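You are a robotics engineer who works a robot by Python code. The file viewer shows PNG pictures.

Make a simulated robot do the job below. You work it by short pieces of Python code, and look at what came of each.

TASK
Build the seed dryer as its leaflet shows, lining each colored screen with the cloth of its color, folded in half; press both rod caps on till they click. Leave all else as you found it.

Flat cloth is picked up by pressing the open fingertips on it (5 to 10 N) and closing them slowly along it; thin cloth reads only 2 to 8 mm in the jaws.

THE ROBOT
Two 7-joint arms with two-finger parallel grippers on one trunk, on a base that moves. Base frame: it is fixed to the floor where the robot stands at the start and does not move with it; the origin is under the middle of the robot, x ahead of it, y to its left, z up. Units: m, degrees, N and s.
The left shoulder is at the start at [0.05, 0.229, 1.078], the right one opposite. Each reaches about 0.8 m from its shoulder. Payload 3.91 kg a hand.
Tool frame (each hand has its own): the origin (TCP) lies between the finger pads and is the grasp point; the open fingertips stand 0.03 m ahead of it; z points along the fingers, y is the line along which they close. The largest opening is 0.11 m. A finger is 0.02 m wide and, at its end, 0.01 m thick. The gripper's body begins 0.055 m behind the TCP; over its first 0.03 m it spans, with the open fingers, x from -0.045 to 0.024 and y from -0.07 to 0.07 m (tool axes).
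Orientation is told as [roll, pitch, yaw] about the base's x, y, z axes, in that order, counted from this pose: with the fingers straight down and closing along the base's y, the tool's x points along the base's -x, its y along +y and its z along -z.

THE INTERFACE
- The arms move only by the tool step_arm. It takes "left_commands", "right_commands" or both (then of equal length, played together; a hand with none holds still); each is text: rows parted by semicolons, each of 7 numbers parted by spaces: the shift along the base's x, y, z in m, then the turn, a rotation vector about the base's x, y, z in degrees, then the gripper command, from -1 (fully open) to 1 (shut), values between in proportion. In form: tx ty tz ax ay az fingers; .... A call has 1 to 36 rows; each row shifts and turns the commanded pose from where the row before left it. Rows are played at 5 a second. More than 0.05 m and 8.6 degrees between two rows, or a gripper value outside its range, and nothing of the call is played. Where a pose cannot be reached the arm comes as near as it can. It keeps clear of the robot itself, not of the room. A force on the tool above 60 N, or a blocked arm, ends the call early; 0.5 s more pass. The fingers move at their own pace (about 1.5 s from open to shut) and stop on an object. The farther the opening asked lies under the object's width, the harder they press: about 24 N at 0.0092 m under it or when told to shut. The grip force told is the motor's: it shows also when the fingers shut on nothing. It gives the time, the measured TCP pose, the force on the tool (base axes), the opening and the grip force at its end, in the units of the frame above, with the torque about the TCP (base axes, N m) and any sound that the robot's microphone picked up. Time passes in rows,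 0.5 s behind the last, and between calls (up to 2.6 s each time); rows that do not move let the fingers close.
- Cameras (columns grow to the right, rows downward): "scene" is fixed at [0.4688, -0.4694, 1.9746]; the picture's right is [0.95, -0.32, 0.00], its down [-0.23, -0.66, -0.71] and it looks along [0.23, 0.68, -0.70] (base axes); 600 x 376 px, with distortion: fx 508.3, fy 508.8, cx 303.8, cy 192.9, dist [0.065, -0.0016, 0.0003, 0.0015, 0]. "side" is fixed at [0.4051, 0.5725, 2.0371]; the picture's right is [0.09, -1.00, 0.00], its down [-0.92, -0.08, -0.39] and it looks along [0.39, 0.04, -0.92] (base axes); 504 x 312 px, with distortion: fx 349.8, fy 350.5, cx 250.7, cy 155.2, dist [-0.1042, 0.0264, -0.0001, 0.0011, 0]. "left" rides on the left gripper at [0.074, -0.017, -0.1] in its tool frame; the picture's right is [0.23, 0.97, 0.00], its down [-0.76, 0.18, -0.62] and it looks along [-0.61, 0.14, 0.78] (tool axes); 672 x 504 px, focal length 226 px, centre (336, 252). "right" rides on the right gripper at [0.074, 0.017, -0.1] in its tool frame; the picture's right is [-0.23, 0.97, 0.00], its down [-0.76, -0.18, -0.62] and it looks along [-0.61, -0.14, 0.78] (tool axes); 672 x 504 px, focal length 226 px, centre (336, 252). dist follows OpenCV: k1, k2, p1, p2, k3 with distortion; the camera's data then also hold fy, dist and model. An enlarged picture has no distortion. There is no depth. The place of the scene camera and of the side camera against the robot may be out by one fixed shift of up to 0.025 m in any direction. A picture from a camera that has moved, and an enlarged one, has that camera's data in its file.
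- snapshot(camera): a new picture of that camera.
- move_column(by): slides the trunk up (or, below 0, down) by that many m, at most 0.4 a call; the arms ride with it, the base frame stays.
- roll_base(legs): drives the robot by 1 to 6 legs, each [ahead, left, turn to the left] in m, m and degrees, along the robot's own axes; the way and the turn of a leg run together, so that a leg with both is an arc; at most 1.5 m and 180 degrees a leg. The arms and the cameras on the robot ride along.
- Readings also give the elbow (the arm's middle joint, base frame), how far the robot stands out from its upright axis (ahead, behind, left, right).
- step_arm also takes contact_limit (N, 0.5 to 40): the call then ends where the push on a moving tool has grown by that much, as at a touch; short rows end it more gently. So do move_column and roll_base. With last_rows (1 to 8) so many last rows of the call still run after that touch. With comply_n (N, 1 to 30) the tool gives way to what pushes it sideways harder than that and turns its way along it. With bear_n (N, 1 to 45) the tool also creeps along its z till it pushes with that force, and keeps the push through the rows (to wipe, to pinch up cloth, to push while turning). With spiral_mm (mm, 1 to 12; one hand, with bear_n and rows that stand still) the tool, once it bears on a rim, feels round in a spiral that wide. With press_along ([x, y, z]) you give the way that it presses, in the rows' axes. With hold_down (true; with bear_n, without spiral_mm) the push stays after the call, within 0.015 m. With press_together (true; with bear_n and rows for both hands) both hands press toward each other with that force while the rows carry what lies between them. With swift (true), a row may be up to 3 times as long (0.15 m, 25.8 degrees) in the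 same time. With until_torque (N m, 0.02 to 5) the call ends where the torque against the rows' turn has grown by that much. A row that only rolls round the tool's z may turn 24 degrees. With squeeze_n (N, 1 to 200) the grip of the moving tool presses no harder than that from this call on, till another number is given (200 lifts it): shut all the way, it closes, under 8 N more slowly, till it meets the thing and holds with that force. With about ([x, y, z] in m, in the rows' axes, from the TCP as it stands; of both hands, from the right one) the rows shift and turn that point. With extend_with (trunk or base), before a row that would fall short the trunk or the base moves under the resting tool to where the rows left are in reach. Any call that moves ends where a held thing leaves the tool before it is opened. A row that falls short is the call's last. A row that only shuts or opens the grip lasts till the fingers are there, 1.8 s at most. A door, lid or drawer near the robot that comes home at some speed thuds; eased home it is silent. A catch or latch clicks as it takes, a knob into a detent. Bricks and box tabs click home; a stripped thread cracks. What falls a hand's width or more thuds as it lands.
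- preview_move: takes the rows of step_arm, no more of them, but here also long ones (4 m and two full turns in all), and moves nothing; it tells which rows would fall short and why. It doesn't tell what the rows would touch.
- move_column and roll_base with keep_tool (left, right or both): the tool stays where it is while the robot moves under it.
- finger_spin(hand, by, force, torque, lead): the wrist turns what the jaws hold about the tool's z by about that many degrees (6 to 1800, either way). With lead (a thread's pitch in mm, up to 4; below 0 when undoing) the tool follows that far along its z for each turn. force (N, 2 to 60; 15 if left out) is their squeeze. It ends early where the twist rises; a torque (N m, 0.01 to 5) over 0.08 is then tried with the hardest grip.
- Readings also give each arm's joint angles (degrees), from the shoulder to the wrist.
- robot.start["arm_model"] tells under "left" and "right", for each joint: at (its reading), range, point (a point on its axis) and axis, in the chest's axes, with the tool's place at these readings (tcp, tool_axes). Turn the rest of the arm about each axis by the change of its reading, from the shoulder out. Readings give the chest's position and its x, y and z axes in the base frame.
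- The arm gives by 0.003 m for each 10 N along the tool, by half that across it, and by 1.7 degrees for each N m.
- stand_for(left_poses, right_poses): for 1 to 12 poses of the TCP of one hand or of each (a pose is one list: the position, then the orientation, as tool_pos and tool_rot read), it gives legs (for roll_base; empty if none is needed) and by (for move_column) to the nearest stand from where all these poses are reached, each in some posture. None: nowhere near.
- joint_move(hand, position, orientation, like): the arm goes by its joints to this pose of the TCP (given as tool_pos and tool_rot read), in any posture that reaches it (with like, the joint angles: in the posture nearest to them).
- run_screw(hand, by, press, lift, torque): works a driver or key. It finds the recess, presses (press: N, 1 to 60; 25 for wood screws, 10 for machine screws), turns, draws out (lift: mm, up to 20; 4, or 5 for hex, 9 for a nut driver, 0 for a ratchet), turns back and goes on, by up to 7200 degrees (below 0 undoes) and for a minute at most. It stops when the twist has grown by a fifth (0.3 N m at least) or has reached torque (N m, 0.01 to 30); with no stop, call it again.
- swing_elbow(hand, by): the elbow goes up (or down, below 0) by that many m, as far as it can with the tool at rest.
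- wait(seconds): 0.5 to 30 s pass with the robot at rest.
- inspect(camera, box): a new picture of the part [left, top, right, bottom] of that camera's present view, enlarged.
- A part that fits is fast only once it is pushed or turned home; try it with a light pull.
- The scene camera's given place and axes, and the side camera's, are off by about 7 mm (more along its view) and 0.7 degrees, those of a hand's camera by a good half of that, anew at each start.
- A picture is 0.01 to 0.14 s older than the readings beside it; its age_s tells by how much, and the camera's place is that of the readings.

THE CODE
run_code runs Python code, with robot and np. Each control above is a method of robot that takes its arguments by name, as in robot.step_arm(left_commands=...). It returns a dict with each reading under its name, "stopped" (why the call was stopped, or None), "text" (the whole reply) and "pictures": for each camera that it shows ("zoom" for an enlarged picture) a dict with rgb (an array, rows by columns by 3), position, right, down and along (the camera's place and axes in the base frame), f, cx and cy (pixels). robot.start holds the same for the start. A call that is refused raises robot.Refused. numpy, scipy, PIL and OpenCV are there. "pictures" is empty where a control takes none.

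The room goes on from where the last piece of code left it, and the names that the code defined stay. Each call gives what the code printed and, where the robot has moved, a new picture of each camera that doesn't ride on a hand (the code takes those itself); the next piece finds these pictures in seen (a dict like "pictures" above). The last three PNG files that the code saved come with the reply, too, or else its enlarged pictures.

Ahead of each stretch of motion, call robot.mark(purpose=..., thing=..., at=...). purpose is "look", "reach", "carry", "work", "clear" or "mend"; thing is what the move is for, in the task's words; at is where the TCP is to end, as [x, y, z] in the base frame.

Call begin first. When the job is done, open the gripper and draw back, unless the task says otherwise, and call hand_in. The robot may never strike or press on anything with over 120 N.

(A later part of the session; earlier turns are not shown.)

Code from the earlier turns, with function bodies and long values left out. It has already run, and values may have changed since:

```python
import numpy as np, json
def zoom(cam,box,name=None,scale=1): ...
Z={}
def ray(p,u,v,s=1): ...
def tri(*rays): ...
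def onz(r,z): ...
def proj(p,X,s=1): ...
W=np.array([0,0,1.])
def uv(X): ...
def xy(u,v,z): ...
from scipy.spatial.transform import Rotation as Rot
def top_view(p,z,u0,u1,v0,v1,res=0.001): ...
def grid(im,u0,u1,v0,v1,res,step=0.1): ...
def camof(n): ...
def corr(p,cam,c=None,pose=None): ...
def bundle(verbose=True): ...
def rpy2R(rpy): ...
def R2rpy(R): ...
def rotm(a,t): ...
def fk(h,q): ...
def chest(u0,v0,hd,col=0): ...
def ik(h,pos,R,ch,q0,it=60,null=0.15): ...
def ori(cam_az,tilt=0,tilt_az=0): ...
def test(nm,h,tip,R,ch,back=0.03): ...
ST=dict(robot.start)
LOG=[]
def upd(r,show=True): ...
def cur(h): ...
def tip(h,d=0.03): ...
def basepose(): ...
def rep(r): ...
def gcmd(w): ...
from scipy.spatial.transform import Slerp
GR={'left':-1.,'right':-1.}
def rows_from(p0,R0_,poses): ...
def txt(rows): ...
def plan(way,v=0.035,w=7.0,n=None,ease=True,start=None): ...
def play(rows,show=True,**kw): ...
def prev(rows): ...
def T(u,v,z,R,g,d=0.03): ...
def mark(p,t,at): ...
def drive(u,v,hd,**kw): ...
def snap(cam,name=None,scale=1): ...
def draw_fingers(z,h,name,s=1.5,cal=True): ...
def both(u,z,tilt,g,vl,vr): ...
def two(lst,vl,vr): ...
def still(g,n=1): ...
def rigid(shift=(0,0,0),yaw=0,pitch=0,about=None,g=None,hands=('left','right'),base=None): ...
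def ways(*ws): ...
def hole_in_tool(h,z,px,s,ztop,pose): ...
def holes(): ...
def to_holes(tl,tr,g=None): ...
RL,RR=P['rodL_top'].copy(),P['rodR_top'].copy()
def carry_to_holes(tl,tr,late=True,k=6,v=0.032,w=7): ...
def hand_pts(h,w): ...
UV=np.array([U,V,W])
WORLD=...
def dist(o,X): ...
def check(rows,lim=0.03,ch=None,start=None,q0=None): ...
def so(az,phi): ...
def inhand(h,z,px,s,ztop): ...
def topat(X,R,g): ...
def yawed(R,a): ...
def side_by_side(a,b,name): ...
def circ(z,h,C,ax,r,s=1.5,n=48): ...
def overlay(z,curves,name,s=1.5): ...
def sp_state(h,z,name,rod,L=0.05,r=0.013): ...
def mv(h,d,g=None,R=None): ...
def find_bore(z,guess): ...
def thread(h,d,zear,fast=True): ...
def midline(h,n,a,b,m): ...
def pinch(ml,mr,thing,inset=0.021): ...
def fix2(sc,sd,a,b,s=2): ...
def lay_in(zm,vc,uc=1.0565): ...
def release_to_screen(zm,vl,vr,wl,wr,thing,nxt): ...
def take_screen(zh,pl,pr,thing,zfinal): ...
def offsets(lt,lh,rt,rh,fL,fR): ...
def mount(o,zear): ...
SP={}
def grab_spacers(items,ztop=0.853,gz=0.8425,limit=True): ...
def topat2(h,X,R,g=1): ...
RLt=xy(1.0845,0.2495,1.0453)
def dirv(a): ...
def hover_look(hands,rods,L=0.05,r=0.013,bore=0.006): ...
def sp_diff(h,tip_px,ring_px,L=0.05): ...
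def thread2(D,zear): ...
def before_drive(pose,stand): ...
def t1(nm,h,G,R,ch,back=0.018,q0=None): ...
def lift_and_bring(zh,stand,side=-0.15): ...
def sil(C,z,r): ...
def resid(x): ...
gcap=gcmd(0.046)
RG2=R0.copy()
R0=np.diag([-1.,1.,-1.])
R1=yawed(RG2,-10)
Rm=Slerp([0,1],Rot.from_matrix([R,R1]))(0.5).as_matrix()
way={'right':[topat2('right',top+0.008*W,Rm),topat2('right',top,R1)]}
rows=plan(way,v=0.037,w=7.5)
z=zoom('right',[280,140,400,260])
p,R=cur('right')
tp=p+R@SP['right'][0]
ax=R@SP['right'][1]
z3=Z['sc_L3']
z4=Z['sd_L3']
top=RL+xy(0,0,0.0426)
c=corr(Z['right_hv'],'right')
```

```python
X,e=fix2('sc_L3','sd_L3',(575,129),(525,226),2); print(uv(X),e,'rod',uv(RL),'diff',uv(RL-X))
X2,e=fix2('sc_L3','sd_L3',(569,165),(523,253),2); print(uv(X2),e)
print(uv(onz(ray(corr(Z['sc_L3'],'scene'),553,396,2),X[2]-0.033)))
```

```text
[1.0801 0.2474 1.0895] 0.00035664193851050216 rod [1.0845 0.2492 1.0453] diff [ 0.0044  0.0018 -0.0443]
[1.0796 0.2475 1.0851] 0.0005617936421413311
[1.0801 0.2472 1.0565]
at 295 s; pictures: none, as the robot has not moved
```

```python
way={'right':[mv('right',(0.004,0.0014,-0.005)),mv('right',(0.004,0.0014,-0.034))]}
rows=plan(way,n=9,ease=False)
print(rows['right']); check(rows)
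mark('carry','rod cap',way['right'][-1][0])
r=play(rows,contact_limit=5)
print(r['text'])
Z['sc_L3']=zoom('scene',[338,132,364,162],'a.png',1.5); zoom('right',[280,140,400,260],'b.png',1.2)
```

```text
[[ 0.0026  0.002  -0.0029  0.     -0.     -0.      1.    ]
 [ 0.0008  0.0006 -0.0032  0.      0.      0.      1.    ]
 [ 0.      0.     -0.0034  0.      0.      0.      1.    ]
 [ 0.      0.     -0.0036  0.      0.      0.      1.    ]
 [ 0.      0.     -0.0038  0.      0.      0.      1.    ]
 [ 0.      0.     -0.004   0.      0.      0.      1.    ]
 [ 0.      0.     -0.0042  0.      0.      0.      1.    ]
 [ 0.      0.     -0.0044  0.      0.      0.      1.    ]
 [ 0.      0.     -0.0046  0.      0.      0.      1.    ]]
right end q [105  15 -86  52 104 -93 -26] elbow [ 0.89 -0.02  1.16] ik err 0.0000 close: {('fing', 'dryer'): (8, 8), ('fing', 'rodL'): (-2, 8), ('fing', 'spL'): (5, 8)}
t 297.2 stopped: stopped in row 9 (right hand): the force on the tool changed by as much as was asked; the commanded pose now lies on the row's line, as far along as the tool got base [ 0.4762  0.1756 14.8   ] chest z 1.0785
  left tip [0.7998 0.5196 0.98  ] z [ 0.174 -0.002 -0.985] x [0.985 0.    0.174] F [-0.4 -0.1  0.2] T [-0.   -0.04  0.  ] w 0.1075 g 0.0 q [ 116   65  -96  121  102  -92 -138]
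  right tip [1.0829 0.2514 1.0388] z [ 0.041  0.245 -0.969] x [-0.167 -0.954 -0.249] F [0.6 0.1 0.9] T [ 0.06 -0.02  0.01] w 0.0232 g 23.9 q [107  14 -87  51 105 -93 -26]
t: 297.2
left_tool_pos: [0.5951, 0.7398, 1.0095]
left_tool_rot: [0.1, 10.0, -162.0]
left_contact_force: [-0.4, -0.2, 0.2]
left_wrist_torque: [0.01, -0.04, 0.0]
left_width: 0.1075
left_finger_force: 0.0
left_joint angles: [115.9, 65.1, -95.9, 121.2, 101.9, -92.0, -138.3]
left_elbow: [0.2869, 0.834, 1.141]
right_tool_pos: [0.9533, 0.5663, 1.0679]
right_tool_rot: [0.1, -14.4, 98.1]
right_contact_force: [0.5, 0.3, 0.9]
right_wrist_torque: [0.06, 0.0, 0.01]
right_width: 0.0232
right_finger_force: 23.9
right_joint angles: [106.9, 14.4, -87.1, 50.7, 105.2, -92.9, -26.5]
right_elbow: [0.8451, 0.255, 1.1681]
right joints allow a turn about the tool's z of: [200.0, -140.0]
trunk travel left (down, up): [-0.299, 0.204]
robot x, y, heading: [0.3986, 0.3141, 32.8]
stands out: [0.66, 0.3, 0.56, 0.35]
chest position: [0.4028, 0.312, 1.0785]
chest axes: [[0.842, 0.5394, 0.0], [-0.5394, 0.842, 0.0], [0.0, 0.0, 1.0]]
stops so far: 1
stopped in row 9 (right hand): the force on the tool changed by as much as was asked; the commanded pose now lies on the row's line, as far along as the tool got
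at 297 s; pictures: scene, side, a.png, b.png
```

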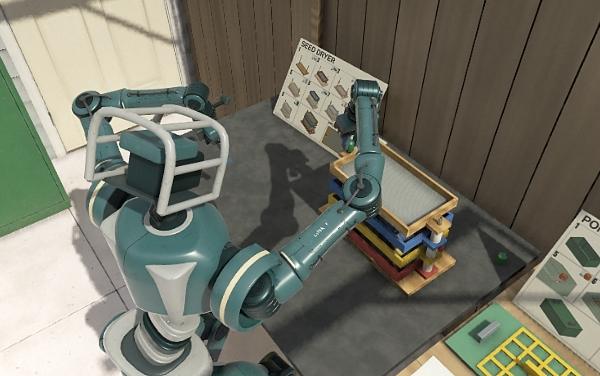

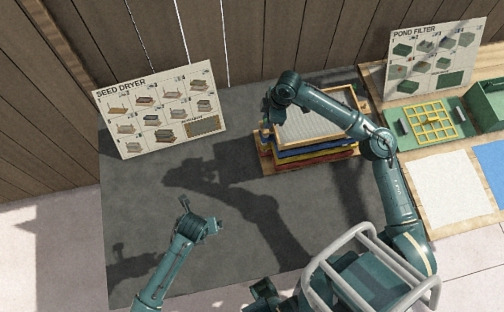

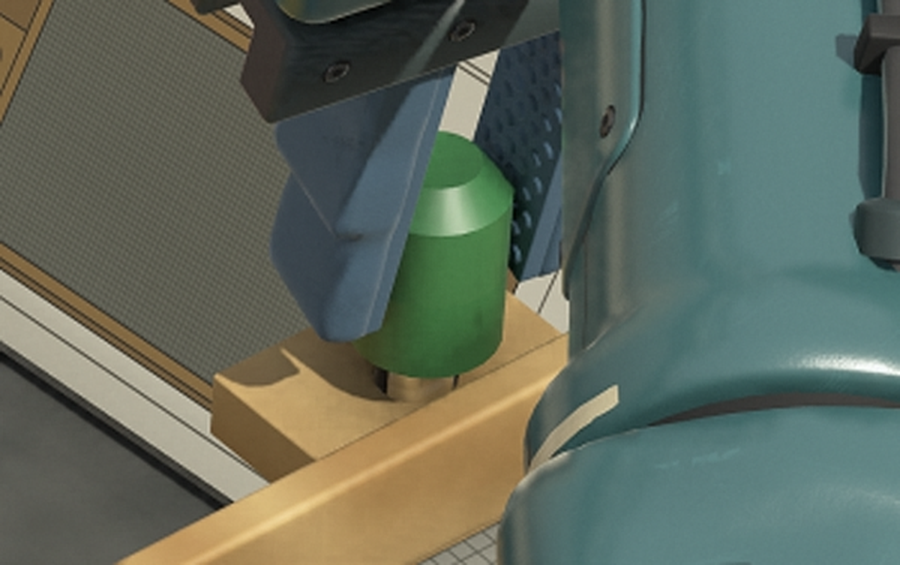

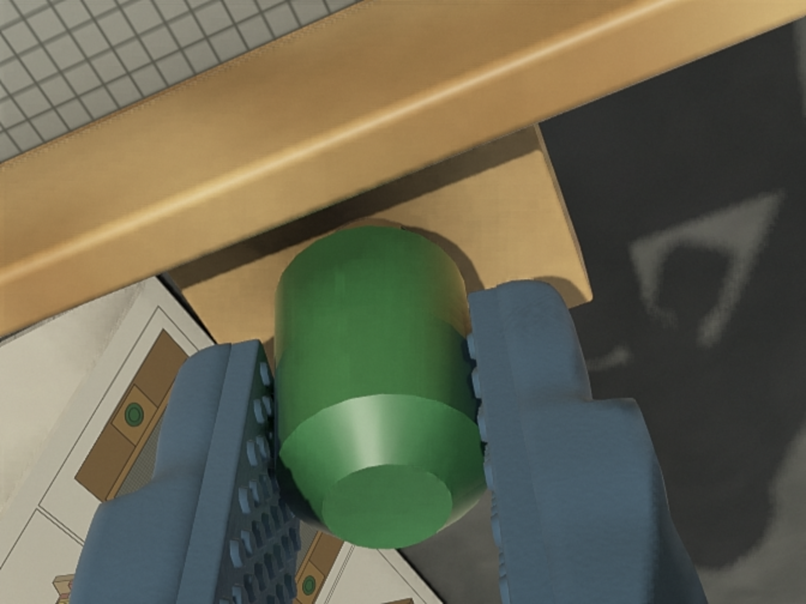

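```python
p,R=cur('right'); mark('work','rod cap',p-0.009*W)
r=play({'right':still(1,8)},bear_n=30,press_along=[0,0,-1])
print([l for l in r['text'].split('\n') if not l.startswith(('left','chest','stands','robot','trunk'))])
Z['sc_L3']=zoom('scene',[338,132,364,162],'a.png',1.5); zoom('right',[280,140,400,260],'b.png',1.2)
```

```text
t 299.1 stopped: None base [ 0.4762  0.1756 14.8   ] chest z 1.0789
  left tip [0.7984 0.5196 0.9806] z [ 0.175 -0.002 -0.985] x [0.985 0.    0.175] F [-0.4 -0.1  0.2] T [ 0.   -0.05 -0.01] w 0.1075 g 0.0 q [ 116   65  -96  121  102  -92 -138]
  right tip [1.083  0.2514 1.0375] z [ 0.063  0.265 -0.962] x [-0.162 -0.948 -0.272] F [ 6.   1.8 29.9] T [ 0.21 -0.22 -0.02] w 0.0232 g 24.2 q [106  16 -86  53 104 -91 -26]
['t: 299.1', 'right_tool_pos: [0.953, 0.5656, 1.0664]', 'right_tool_rot: [-1.0, -15.8, 98.3]', 'right_contact_force: [5.1, 3.6, 29.9]', 'right_mean force: [4.13, 3.41, 22.11]', 'right_wrist_torque: [0.27, -0.14, -0.02]', 'right_width: 0.0232', 'right_finger_force: 24.2', 'right_joint angles: [106.2, 15.9, -86.5, 53.3, 104.2, -91.0, -25.6]', 'right_elbow: [0.849, 0.2482, 1.1651]', "right joints allow a turn about the tool's z of: [200.0, -140.0]", 'heard: snap', 'stops so far: 1']
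at 299 s; pictures: scene, side, a.png, b.png
```

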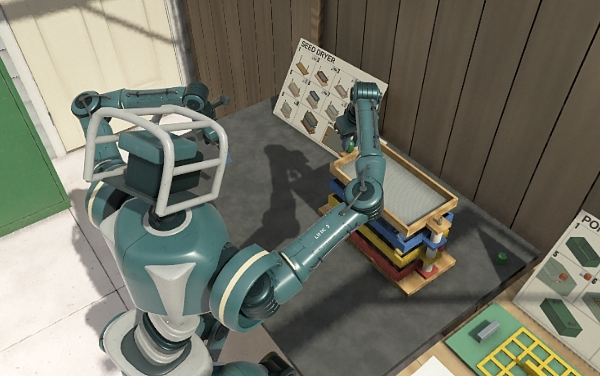

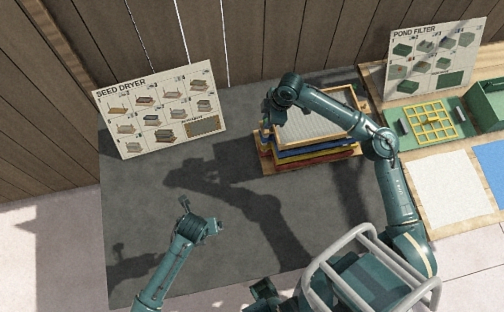

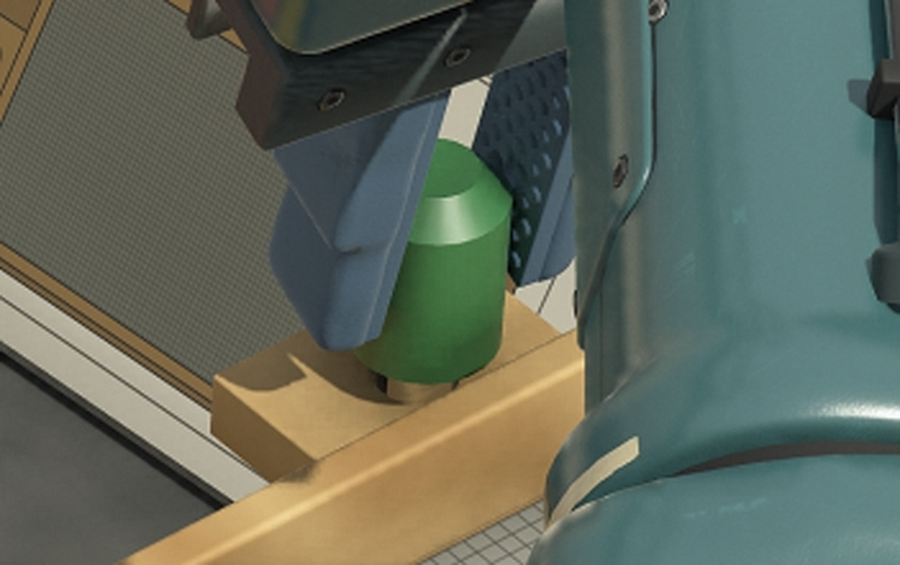

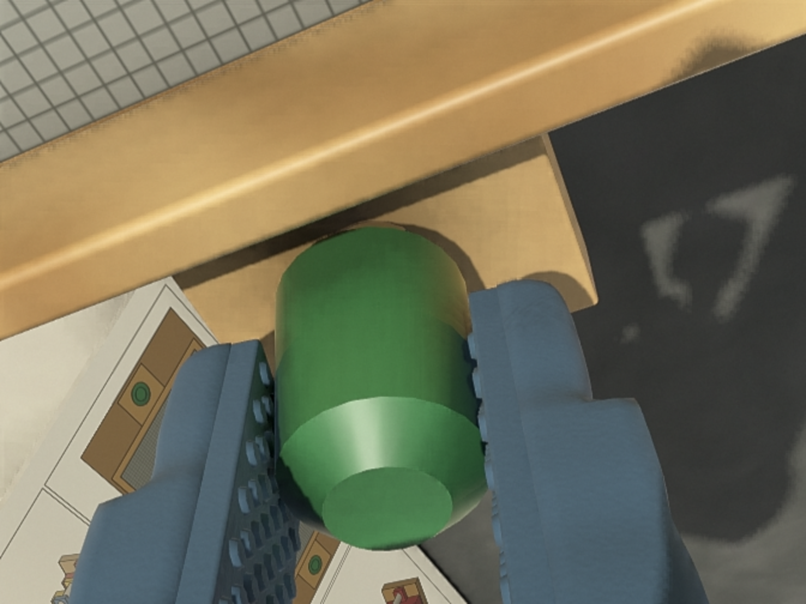

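```python
zoom('scene',[295,105,325,138],'a.png',2); zoom('side',[150,122,182,148],'b.png',2); snap('right','c.png',1.5)
```

```text
at 299 s; pictures: a.png, b.png, c.png
```

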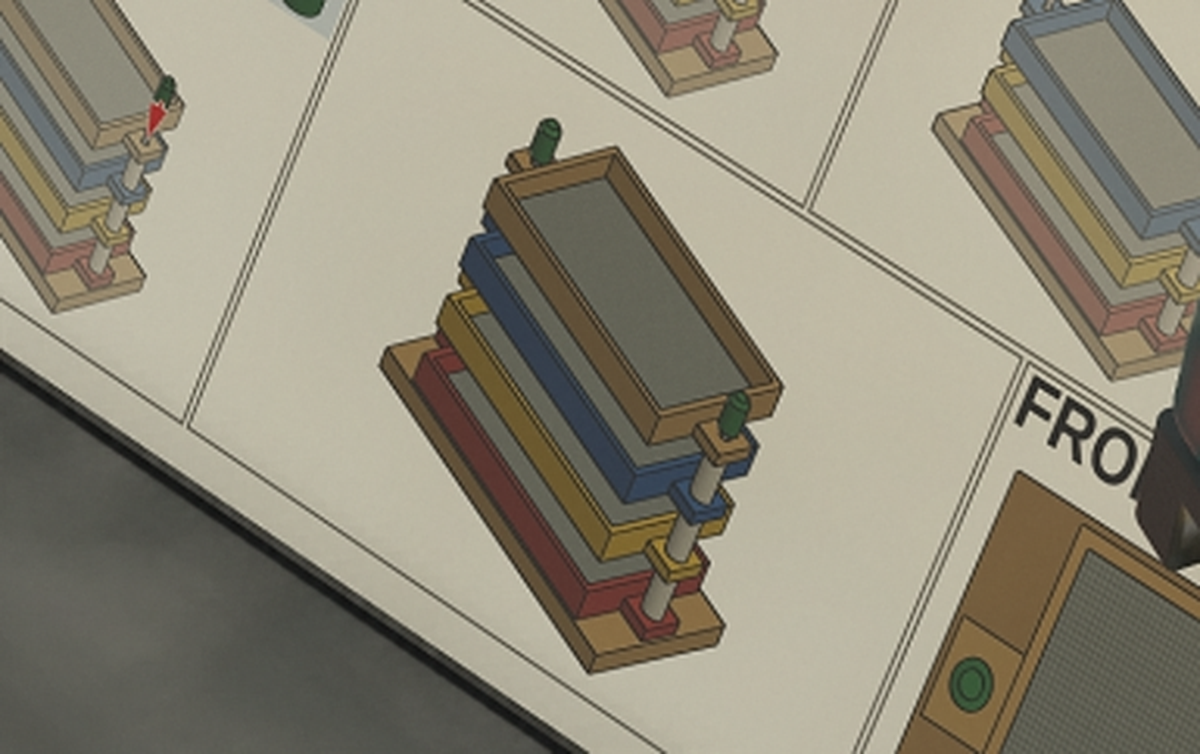

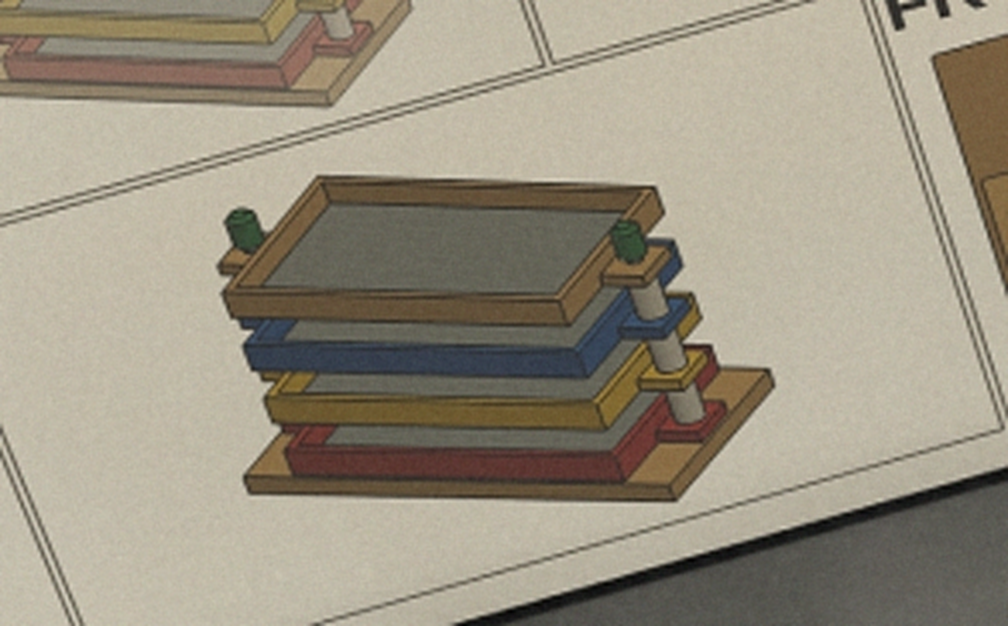

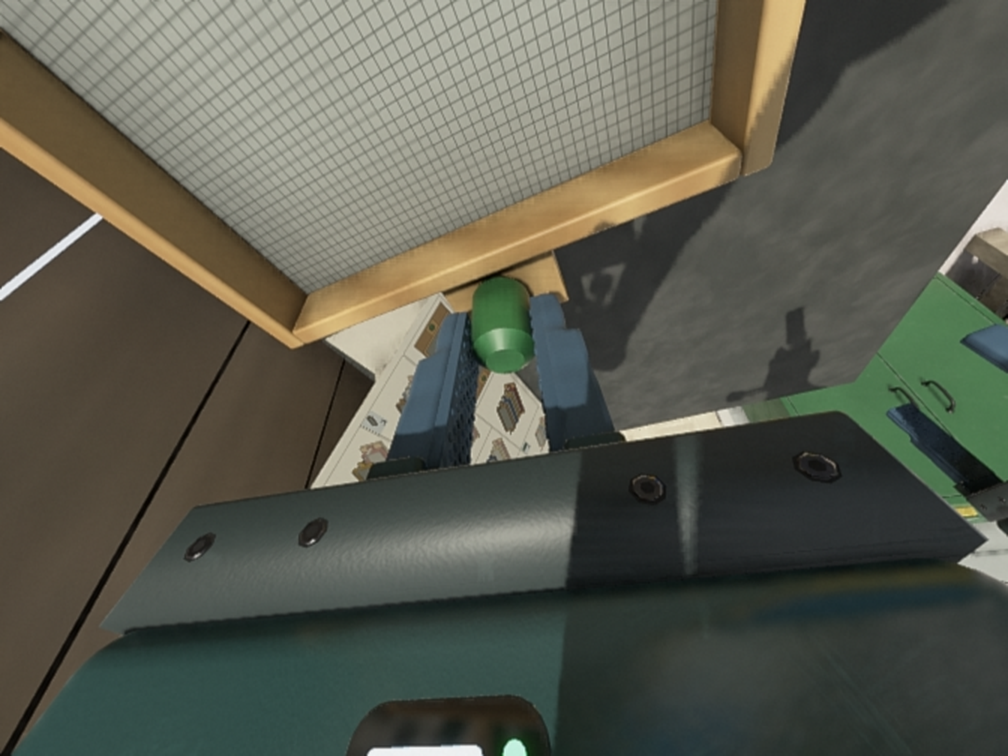

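```python
z=robot.snapshot(camera='right'); print(z['text']); pc=z['pictures']['right']
p,R=cur('right'); print(pc['position'], p+R@np.array([0.074,0.017,-0.1]))
```

```text
taken
[0.9488 0.4663 1.1429] [0.9487 0.4656 1.1422]
at 299 s; pictures: none, as the robot has not moved
```

```python
p,R=cur('right'); mark('work','rod cap',p+0.002*W)
rows={'right':np.vstack([np.tile([0,0,0.0007,0,0,0,1],(3,1)),still(1,2)])}
r=play(rows,contact_limit=4)
print(r.get('heard'), r.get('right_mean force'))
Z['sc_L3']=zoom('scene',[338,132,364,162],'a.png',1.5)
```

```text
t 300.2 stopped: None base [ 0.4762  0.1756 14.8   ] chest z 1.0788
  left tip [0.7987 0.5197 0.9808] z [ 0.175 -0.002 -0.985] x [0.985 0.    0.175] F [-0.5 -0.2  0.2] T [ 0.01 -0.06 -0.01] w 0.1075 g 0.1 q [ 116   65  -96  121  102  -92 -138]
  right tip [1.0833 0.2515 1.0372] z [ 0.059  0.263 -0.963] x [-0.162 -0.949 -0.269] F [ 5.6  2.2 25.4] T [ 0.16 -0.1   0.02] w 0.0232 g 24.3 q [106  16 -86  53 104 -91 -26]
None [4.58, 3.88, 25.42]
at 300 s; pictures: scene, side, a.png
```

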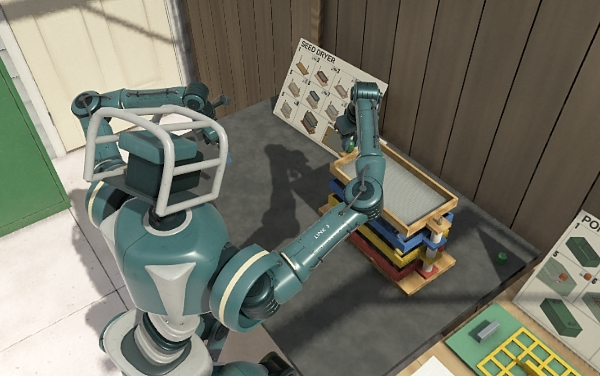

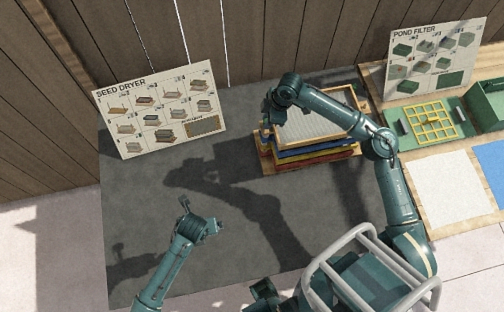

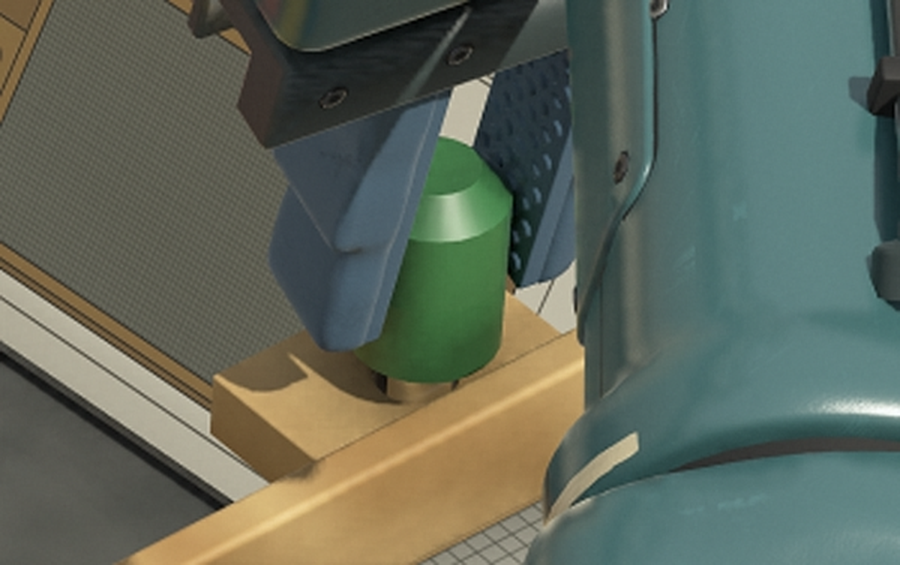

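```python
def up(d,n): 
    r=play({'right':np.vstack([np.tile([0,0,d/n,0,0,0,1],(n,1)),still(1,1)])},show=False)
    print('up',d,'F',r['right_contact_force'],'tip',tip('right'),r.get('heard'),r['stopped']); return r['right_contact_force'][2]
f0=25.4; f1=up(0.0085,3); k=(f0-f1)/0.0085; print(k)
if f1>-3:
    d=min(0.006,(f1+4)/max(k,2000)); f1=up(d,2)
Z['sc_L3']=zoom('scene',[338,132,364,162],'a.png',1.5)
```

```text
up 0.0085 F [2.7, 3.2, 12.2] tip [1.0832 0.2518 1.0372] None None
1552.941176470588
up 0.006 F [1.3, 1.9, 2.8] tip [1.0832 0.2517 1.0371] None None
at 302 s; pictures: scene, side, a.png
```

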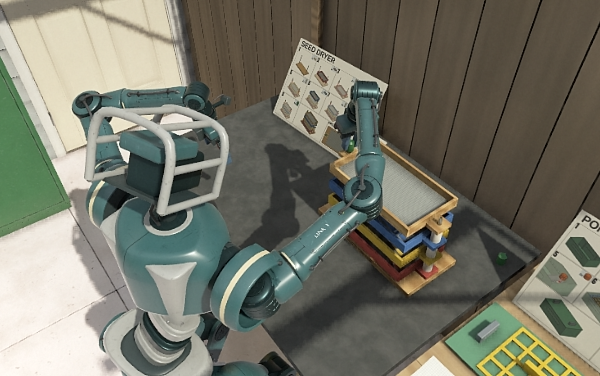

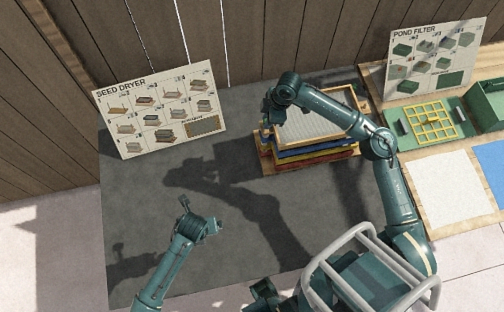

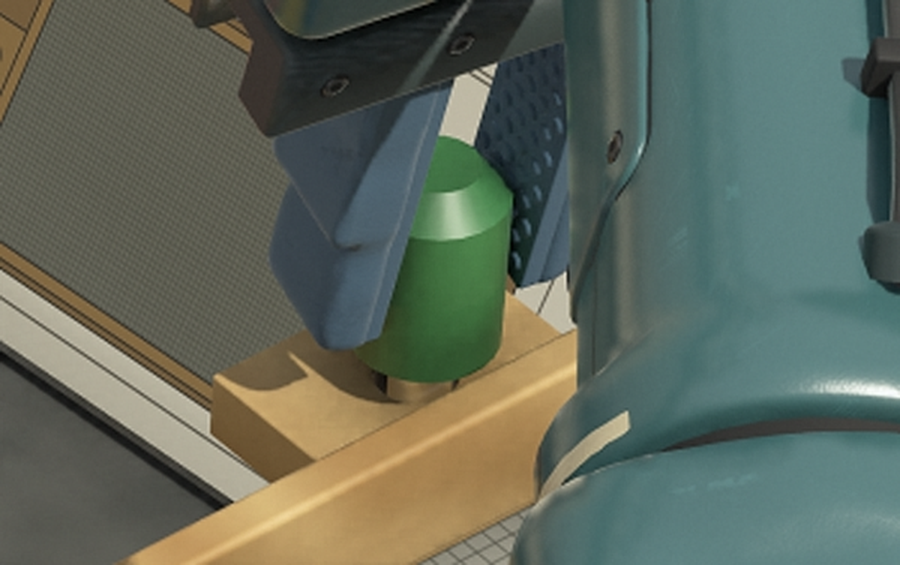

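```python
f1=up(0.0045,2)
rep(LOG[-1]|{'pictures':{}})
Z['sc_L3']=zoom('scene',[338,132,364,162],'a.png',1.5)
```

```text
up 0.0045 F [-0.5, 1.2, -6.1] tip [1.0832 0.2517 1.0371] None None
t 302.5 stopped: None base [ 0.4762  0.1756 14.8   ] chest z 1.0785
  left tip [0.8002 0.5196 0.9802] z [ 0.172 -0.002 -0.985] x [0.985 0.    0.172] F [-0.3 -0.   0.1] T [-0.   -0.04 -0.01] w 0.1075 g 0.1 q [ 116   65  -96  121  102  -92 -138]
  right tip [1.0832 0.2517 1.0371] z [ 0.044  0.246 -0.968] x [-0.165 -0.954 -0.25 ] F [-0.1  1.3 -6.1] T [ 0.14 -0.18 -0.02] w 0.0232 g 24.2 q [106  15 -86  51 104 -93 -26]
at 303 s; pictures: scene, side, a.png
```

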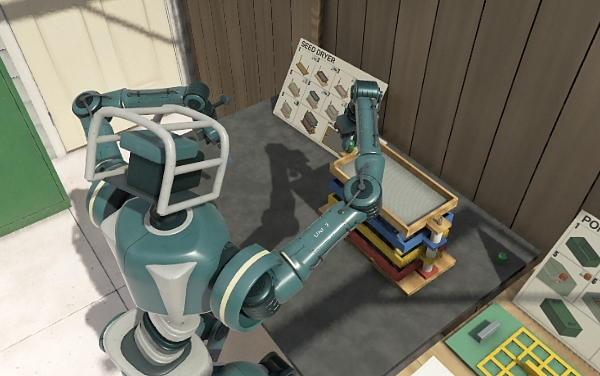

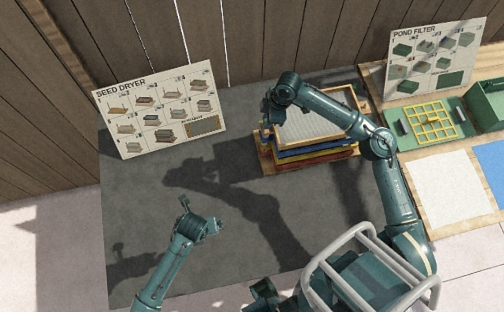

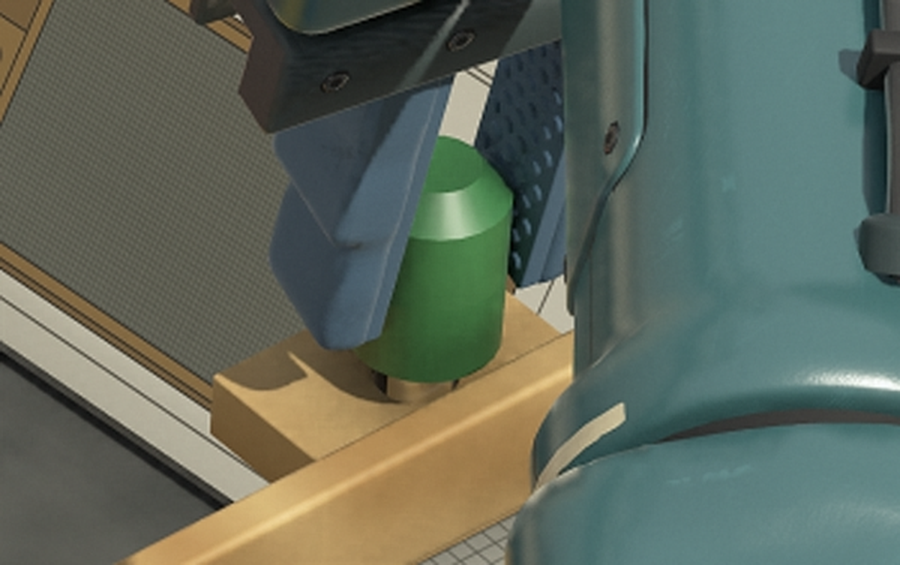

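```python
Z['sc_c1']=zoom('scene',[470,190,600,330],'a.png',1.6); Z['sd_c1']=zoom('side',[335,10,425,125],'b.png',2)
```

```text
at 303 s; pictures: a.png, b.png
```

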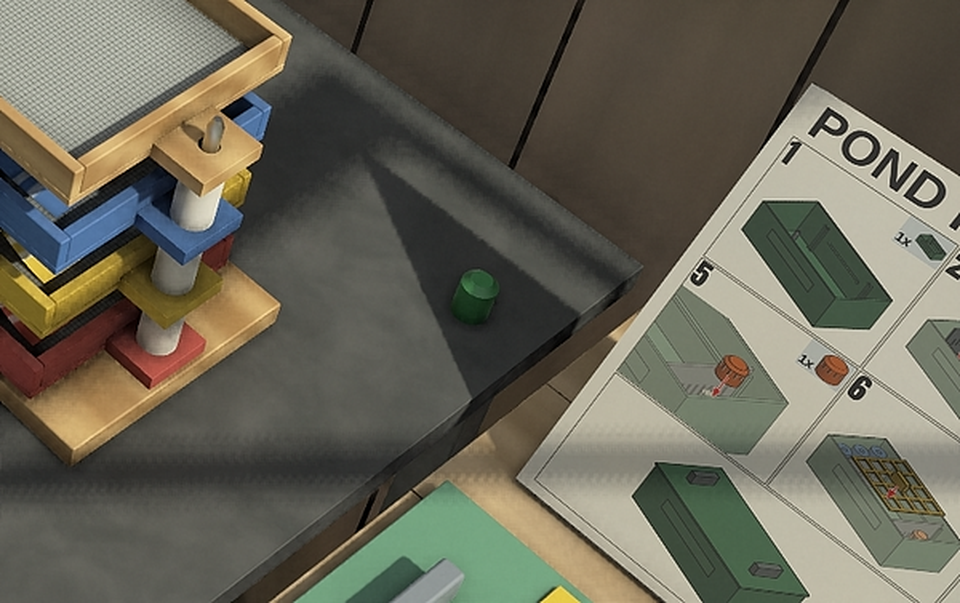

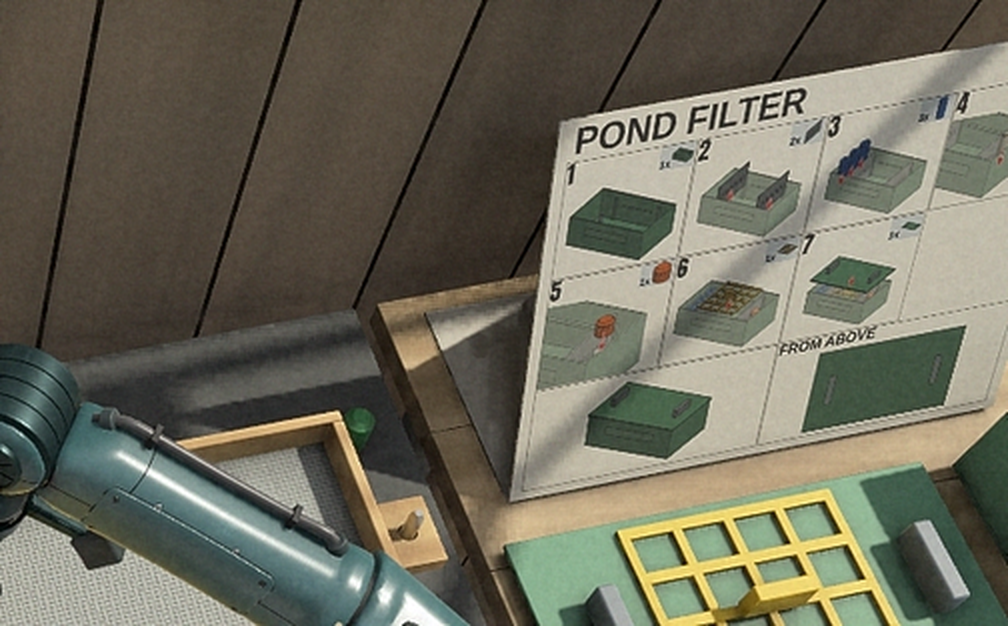

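```python
def fx(a,b): 
    X,e=tri(ray(corr(Z['sc_c1'],'scene'),*a,1.6),ray(corr(Z['sd_c1'],'side'),*b,2)); return np.round(uv(X),4),round(e[0],4)
print('low',fx((517,480),(511,499)),'top',fx((812,84),(560,121)),'cap',fx((480,282),(359,419)))
WORLD['pond']=('box',(1.15,1.42),(-0.8,-0.33),(0.7,1.1))
WORLD['capL']=('cyl',1.0845,0.2492,0.012,1.064)
ch=(np.array(ST['chest position']),np.array(ST['chest axes']).T)
def pose_check(h,tcp,R,w,q0,lim=0.03,skip=()):
    q,e,er,el=ik(h,tcp,R,ch,q0)
    parts={k:(v@R.T+tcp)@UV.T for k,v in hand_pts(h,w).items()}
    pts=(fk(h,q)[2]@ch[1].T+ch[0])@UV.T; parts['fore']=np.linspace(pts[3],pts[5],30)
    out={}
    for pn,X in parts.items():
        for on,o in WORLD.items():
            if on in skip: continue
            d=dist(o,X).min()-(0.045 if pn=='fore' else 0)
            if d<lim: out[(pn,on)]=round(d*1000)
    print('  q',np.round(q).astype(int),'e %.3f/%.0f'%(e,er),'el',np.round(el,2),out); return q
C1=np.array([1.284,-0.191])
def g1(az,phi,C,zb,back=0.003,hi=0.0125):
    # lowest finger corner 'hi' above the cap's bottom, 'back' behind the cap's axis
    R=so(az,phi); d=dirv(az); corner=xy(C[0],C[1],zb+hi)-back*d
    return corner-R@np.array([-0.01,0,0.03]),R
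for phi in [36,42,48]:
    for az in [-15,-5,5]:
        print(phi,az); p,R=g1(az,phi,C1,0.8035); pose_check('right',p,R,0.046,[78,46,-88,38,73,-40,-154],skip=('cap1',))
for phi in [38,42]:
  for az in [-10,-30,-50,-70]:
    print('rod',phi,az); p,R=g1(az,phi,(1.0815,-0.098),1.0285); pose_check('right',p,R,0.024,[100,46,-88,90,73,-60,-154],skip=('rodR',))
```

```text
low (array([ 1.2017, -0.2963,  0.8078]), 0.0008) top (array([ 1.3524, -0.2951,  1.0674]), 0.0001) cap (array([ 1.2882, -0.1919,  0.8316]), 0.0004)
36 -15
  q [  79   43  -83   33   71  -50 -154] e 0.000/0 el [ 0.87 -0.17  1.04] {('wrist', 'spR'): 14, ('fing', 'table'): 11, ('fore', 'rodR'): 12, ('fore', 'spR'): -7}
36 -5
  q [  78   44  -81   32   79  -48 -170] e 0.000/0 el [ 0.86 -0.17  1.03] {('wrist', 'spR'): 25, ('fing', 'table'): 11, ('fore', 'rodR'): 29, ('fore', 'spR'): 11}
36 5
  q [  78   44  -77   28   87  -48 -170] e 0.001/19 el [ 0.86 -0.17  1.03] {('fing', 'table'): 11, ('fore', 'spR'): 24}
42 -15
  q [  79   48  -87   45   64  -44 -142] e 0.000/0 el [ 0.85 -0.19  1.04] {('wrist', 'dryer'): 27, ('wrist', 'rodR'): 25, ('wrist', 'spR'): -2, ('fing', 'table'): 11, ('fore', 'rodR'): 13, ('fore', 'spR'): -8}
42 -5
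  q [  78   50  -86   44   75  -40 -160] e 0.000/0 el [ 0.85 -0.2   1.03] {('wrist', 'spR'): 13, ('fing', 'table'): 11, ('fore', 'spR'): 14}
42 5
  q [  76   50  -82   40   87  -40 -170] e 0.000/12 el [ 0.84 -0.2   1.03] {('fing', 'table'): 11}
48 -15
  q [  77   52  -88   52   53  -40 -130] e 0.000/0 el [ 0.84 -0.21  1.03] {('wrist', 'dryer'): 22, ('wrist', 'rodR'): 10, ('wrist', 'spR'): -13, ('fing', 'table'): 11, ('fore', 'dryer'): 27, ('fore', 'rodR'): 9, ('fore', 'spR'): -13}
48 -5
  q [  78   54  -91   51   68  -33 -148] e 0.000/0 el [ 0.83 -0.22  1.04] {('wrist', 'spR'): 8, ('fing', 'table'): 11, ('fore', 'spR'): 12}
48 5
  q [  75   55  -86   48   86  -31 -170] e 0.000/5 el [ 0.83 -0.22  1.03] {('fing', 'table'): 11}
rod 38 -10
  q [ 109   72  -86  107   70  -89 -123] e 0.000/0 el [ 0.77 -0.29  1.12] {('fing', 'dryer'): 1, ('fing', 'spR'): 19}
rod 38 -30
  q [ 115   64  -96  104   67  -98 -102] e 0.000/0 el [ 0.79 -0.26  1.14] {('fing', 'dryer'): 1, ('fing', 'spR'): 19}
rod 38 -50
  q [ 121   55 -107   96   71 -105  -83] e 0.000/0 el [ 0.81 -0.23  1.17] {('fing', 'dryer'): 4, ('fing', 'spR'): 19}
rod 38 -70
  q [ 125   46 -116   85   79 -109  -68] e 0.000/0 el [ 0.83 -0.19  1.2 ] {('fing', 'dryer'): 10, ('fing', 'spR'): 19}
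rod 42 -10
  q [ 107   73  -85  111   66  -88 -121] e 0.000/0 el [ 0.76 -0.29  1.11] {('fing', 'dryer'): 1, ('fing', 'spR'): 19}
rod 42 -30
  q [ 114   65  -95  107   63  -98 -100] e 0.000/0 el [ 0.79 -0.26  1.14] {('fing', 'dryer'): 1, ('fing', 'spR'): 19}
rod 42 -50
  q [ 121   55 -108   99   67 -106  -81] e 0.000/0 el [ 0.81 -0.23  1.17] {('fing', 'dryer'): 4, ('fing', 'spR'): 19}
rod 42 -70
  q [ 125   44 -118   87   76 -110  -66] e 0.000/0 el [ 0.83 -0.18  1.2 ] {('fing', 'dryer'): 9, ('fing', 'spR'): 19}
at 303 s; pictures: none, as the robot has not moved
```

```python
WORLD['pond']=('box',(1.19,1.42),(-0.8,-0.295),(0.7,1.08))
def sd_(az,phi): return ori(az+180,phi,az)
def g2(az,phi,C,zb,back=0.003,hi=0.0125):
    R=sd_(az,phi); d=dirv(az); corner=xy(C[0],C[1],zb+hi)-back*d
    return corner-R@np.array([0.01,0,0.03]),R
for phi in [36,39,42]:
    for az in [0,5,10]:
        print(phi,az); p,R=g2(az,phi,C1,0.8035); pose_check('right',p,R,0.046,[78,46,-88,38,73,-40,20],lim=0.04,skip=('cap1',))
for phi in [38]:
  for az in [0,15,30,45,60]:
    print('rod',phi,az); p,R=g2(az,phi,(1.0815,-0.098),1.0285); pose_check('right',p,R,0.024,[100,46,-88,90,73,-60,20],lim=0.04,skip=('rodR',))
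```

```text
36 0
  q [ 75  44 -70  30  76 -50   0] e 0.000/0 el [ 0.86 -0.17  1.03] {('cam', 'spR'): 34, ('wrist', 'spR'): 34, ('fing', 'table'): 11, ('fore', 'rodR'): 37, ('fore', 'spR'): 17}
36 5
  q [ 75  43 -67  27  80 -51 -10] e 0.000/0 el [ 0.86 -0.17  1.03] {('body', 'pond'): 34, ('fing', 'table'): 11, ('fore', 'spR'): 23}
36 10
  q [ 76  41 -64  21  83 -52 -21] e 0.000/0 el [ 0.87 -0.16  1.03] {('body', 'pond'): 27, ('fing', 'table'): 11, ('fore', 'spR'): 25}
39 0
  q [ 73  47 -70  37  75 -47   4] e 0.000/0 el [ 0.85 -0.19  1.02] {('cam', 'spR'): 34, ('wrist', 'spR'): 29, ('fing', 'table'): 11, ('fore', 'spR'): 23}
39 5
  q [ 73  47 -68  34  79 -47  -6] e 0.000/0 el [ 0.85 -0.19  1.02] {('body', 'pond'): 34, ('fing', 'table'): 11, ('fore', 'spR'): 31}
39 10
  q [ 73  45 -64  30  83 -48 -17] e 0.000/0 el [ 0.85 -0.18  1.02] {('body', 'pond'): 26, ('fing', 'table'): 11, ('fore', 'spR'): 36}
42 0
  q [ 72  50 -71  42  73 -43   8] e 0.000/0 el [ 0.84 -0.2   1.02] {('cam', 'table'): 39, ('cam', 'spR'): 34, ('cam', 'board'): 39, ('wrist', 'spR'): 26, ('fing', 'table'): 11, ('fore', 'spR'): 25}
42 5
  q [ 71  49 -68  40  79 -43  -3] e 0.000/0 el [ 0.84 -0.2   1.02] {('body', 'pond'): 33, ('cam', 'table'): 39, ('wrist', 'spR'): 39, ('fing', 'table'): 11, ('fore', 'spR'): 36}
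42 10
  q [ 71  48 -65  36  84 -45 -14] e 0.000/0 el [ 0.84 -0.2   1.01] {('body', 'pond'): 26, ('cam', 'table'): 39, ('fing', 'table'): 11}
rod 38 0
  q [104  75 -80 107  73 -85  45] e 0.000/0 el [ 0.76 -0.3   1.11] {('fing', 'dryer'): 1, ('fing', 'spR'): 19}
rod 38 15
  q [101  78 -76 104  82 -79  26] e 0.000/0 el [ 0.74 -0.3   1.1 ] {('fing', 'dryer'): 1, ('fing', 'spR'): 19}
rod 38 30
  q [ 98  79 -73  99  92 -76   6] e 0.000/0 el [ 0.74 -0.31  1.1 ] {('fing', 'dryer'): 3, ('fing', 'spR'): 19}
rod 38 45
  q [ 97  78 -72  92 102 -78 -15] e 0.000/0 el [ 0.74 -0.31  1.09] {('fing', 'dryer'): 7, ('fing', 'spR'): 19}
rod 38 60
  q [ 96  75 -71  82 110 -84 -34] e 0.000/0 el [ 0.76 -0.3   1.09] {('fing', 'dryer'): 9, ('fing', 'spR'): 19}
at 303 s; pictures: none, as the robot has not moved
```

```python
pC,RC1=g2(4,40,C1,0.8035,back=0.004,hi=0.011)
def build():
    p,R=cur('right'); S=Slerp([0,1],Rot.from_matrix([R,RC1])); Rs=lambda t:S(t).as_matrix()
    pre=pC-0.035*RC1[:,2]+0.012*W
    way={'right':[mv('right',(0,-0.004,0.045),g=gcmd(0.04)),
      T(1.09,0.13,1.125,Rs(0.25),gcap), T(1.15,-0.08,1.12,Rs(0.65),gcap), T(1.215,-0.185,1.03,Rs(0.92),gcap), (pre+xy(-0.004,0,0.06),RC1,gcap),(pre,RC1,gcap)]}
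    return way,plan(way,v=0.04,w=7.5)
GR['right']=gcmd(0.04); way,rows=build(); GR['right']=1.0
print(len(rows['right'])); check(rows,lim=0.045); print(prev(rows)['text'])
```

```text
20
right end q [ 86  57 -94  52  88 -43   8] elbow [ 0.83 -0.23  1.06] ik err 0.0000 close: {('body', 'spR'): (45, 16), ('body', 'pond'): (35, 16), ('wrist', 'spR'): (38, 19), ('fing', 'dryer'): (14, 0), ('fing', 'rodL'): (16, 0), ('fing', 'cap1'): (32, 19), ('fing', 'spL'): (29, 0), ('fing', 'capL'): (6, 0), ('fore', 'spR'): (32, 19)}
preview 20 rows: every row is in reach
every row is in reach
at 303 s; pictures: scene, side
```

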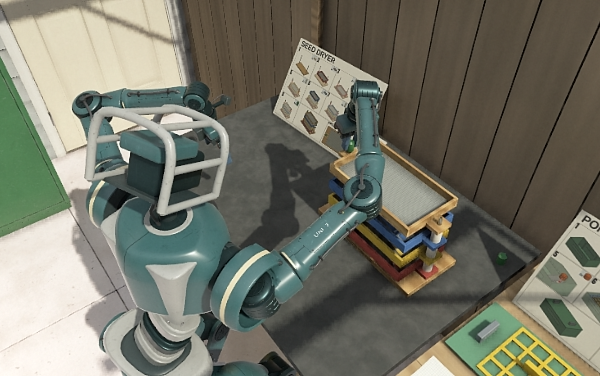

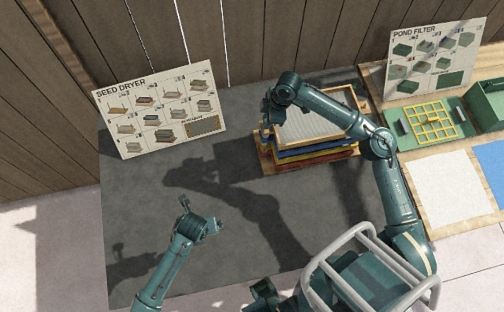

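```python
mark('clear','rod cap',cur('right')[0]+0.045*W)
r=play({'right':np.array([[0,0,-0.002,0,0,0,gcmd(0.04)],[0,0,0,0,0,0,gcmd(0.04)]])})
assert ST['right_width']>0.035
def build():
    p,R=cur('right'); S=Slerp([0,1],Rot.from_matrix([R,RC1])); Rs=lambda t:S(t).as_matrix()
    pre=pC-0.03*RC1[:,2]+0.03*W
    way={'right':[mv('right',(0,-0.002,0.05),g=gcmd(0.04)),
      T(1.09,0.13,1.13,Rs(0.25),gcap), T(1.15,-0.08,1.125,Rs(0.65),gcap), T(1.225,-0.185,1.035,Rs(0.92),gcap), (pre+xy(-0.004,0,0.06),RC1,gcap),(pre,RC1,gcap)]}
    return way,plan(way,v=0.037,w=7.5)
way,rows=build(); check(rows,lim=0.045)
mark('reach','rod cap',pC)
rows['right']=np.vstack([rows['right'],still(gcap,1)])
r=play(rows); print(uv(np.array(ST['right_elbow'])))
Z['r_c1']=zoom('right',[230,90,430,290],'a.png',1.5); Z['sc_c1']=zoom('scene',[470,220,530,280],'b.png',1.6); snap('right','c.png',1.3)
```

```text
t 303.8 stopped: None base [ 0.4762  0.1756 14.8   ] chest z 1.0786
  left tip [0.7999 0.5195 0.9803] z [ 0.174 -0.002 -0.985] x [0.985 0.    0.174] F [-0.3 -0.1  0.2] T [ 0.01 -0.03 -0.01] w 0.1075 g 0.1 q [ 116   65  -96  121  102  -92 -138]
  right tip [1.0817 0.2517 1.0377] z [ 0.044  0.245 -0.969] x [-0.165 -0.954 -0.249] F [ 0.2 -0.3  0.2] T [0.03 0.03 0.01] w 0.0403 g 0.0 q [106  15 -86  52 104 -93 -26]
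right end q [ 87  57 -93  51  88 -45   7] elbow [ 0.83 -0.23  1.07] ik err 0.0000 close: {('body', 'pond'): (35, 18), ('wrist', 'spR'): (40, 21), ('fing', 'dryer'): (13, 0), ('fing', 'rodL'): (14, 0), ('fing', 'cap1'): (40, 21), ('fing', 'spL'): (28, 0), ('fing', 'capL'): (5, 0), ('fore', 'spR'): (34, 21)}
t 309.0 stopped: None base [ 0.4762  0.1756 14.8   ] chest z 1.0777
  left tip [0.7999 0.5195 0.9802] z [ 0.174 -0.002 -0.985] x [0.985 0.    0.174] F [-0.5 -0.2  0.2] T [ 0.02 -0.06 -0.01] w 0.1075 g 0.1 q [ 116   65  -96  121  102  -92 -138]
  right tip [ 1.269  -0.1922  0.8735] z [ 0.638  0.046 -0.768] x [-0.767 -0.051 -0.64 ] F [-0.2  0.1 -0.3] T [ 0.   -0.03 -0.01] w 0.046 g 0.0 q [ 87  56 -92  51  87 -46   7]
[ 0.83   -0.2286  1.066 ]
at 309 s; pictures: scene, side, a.png, b.png, c.png
```

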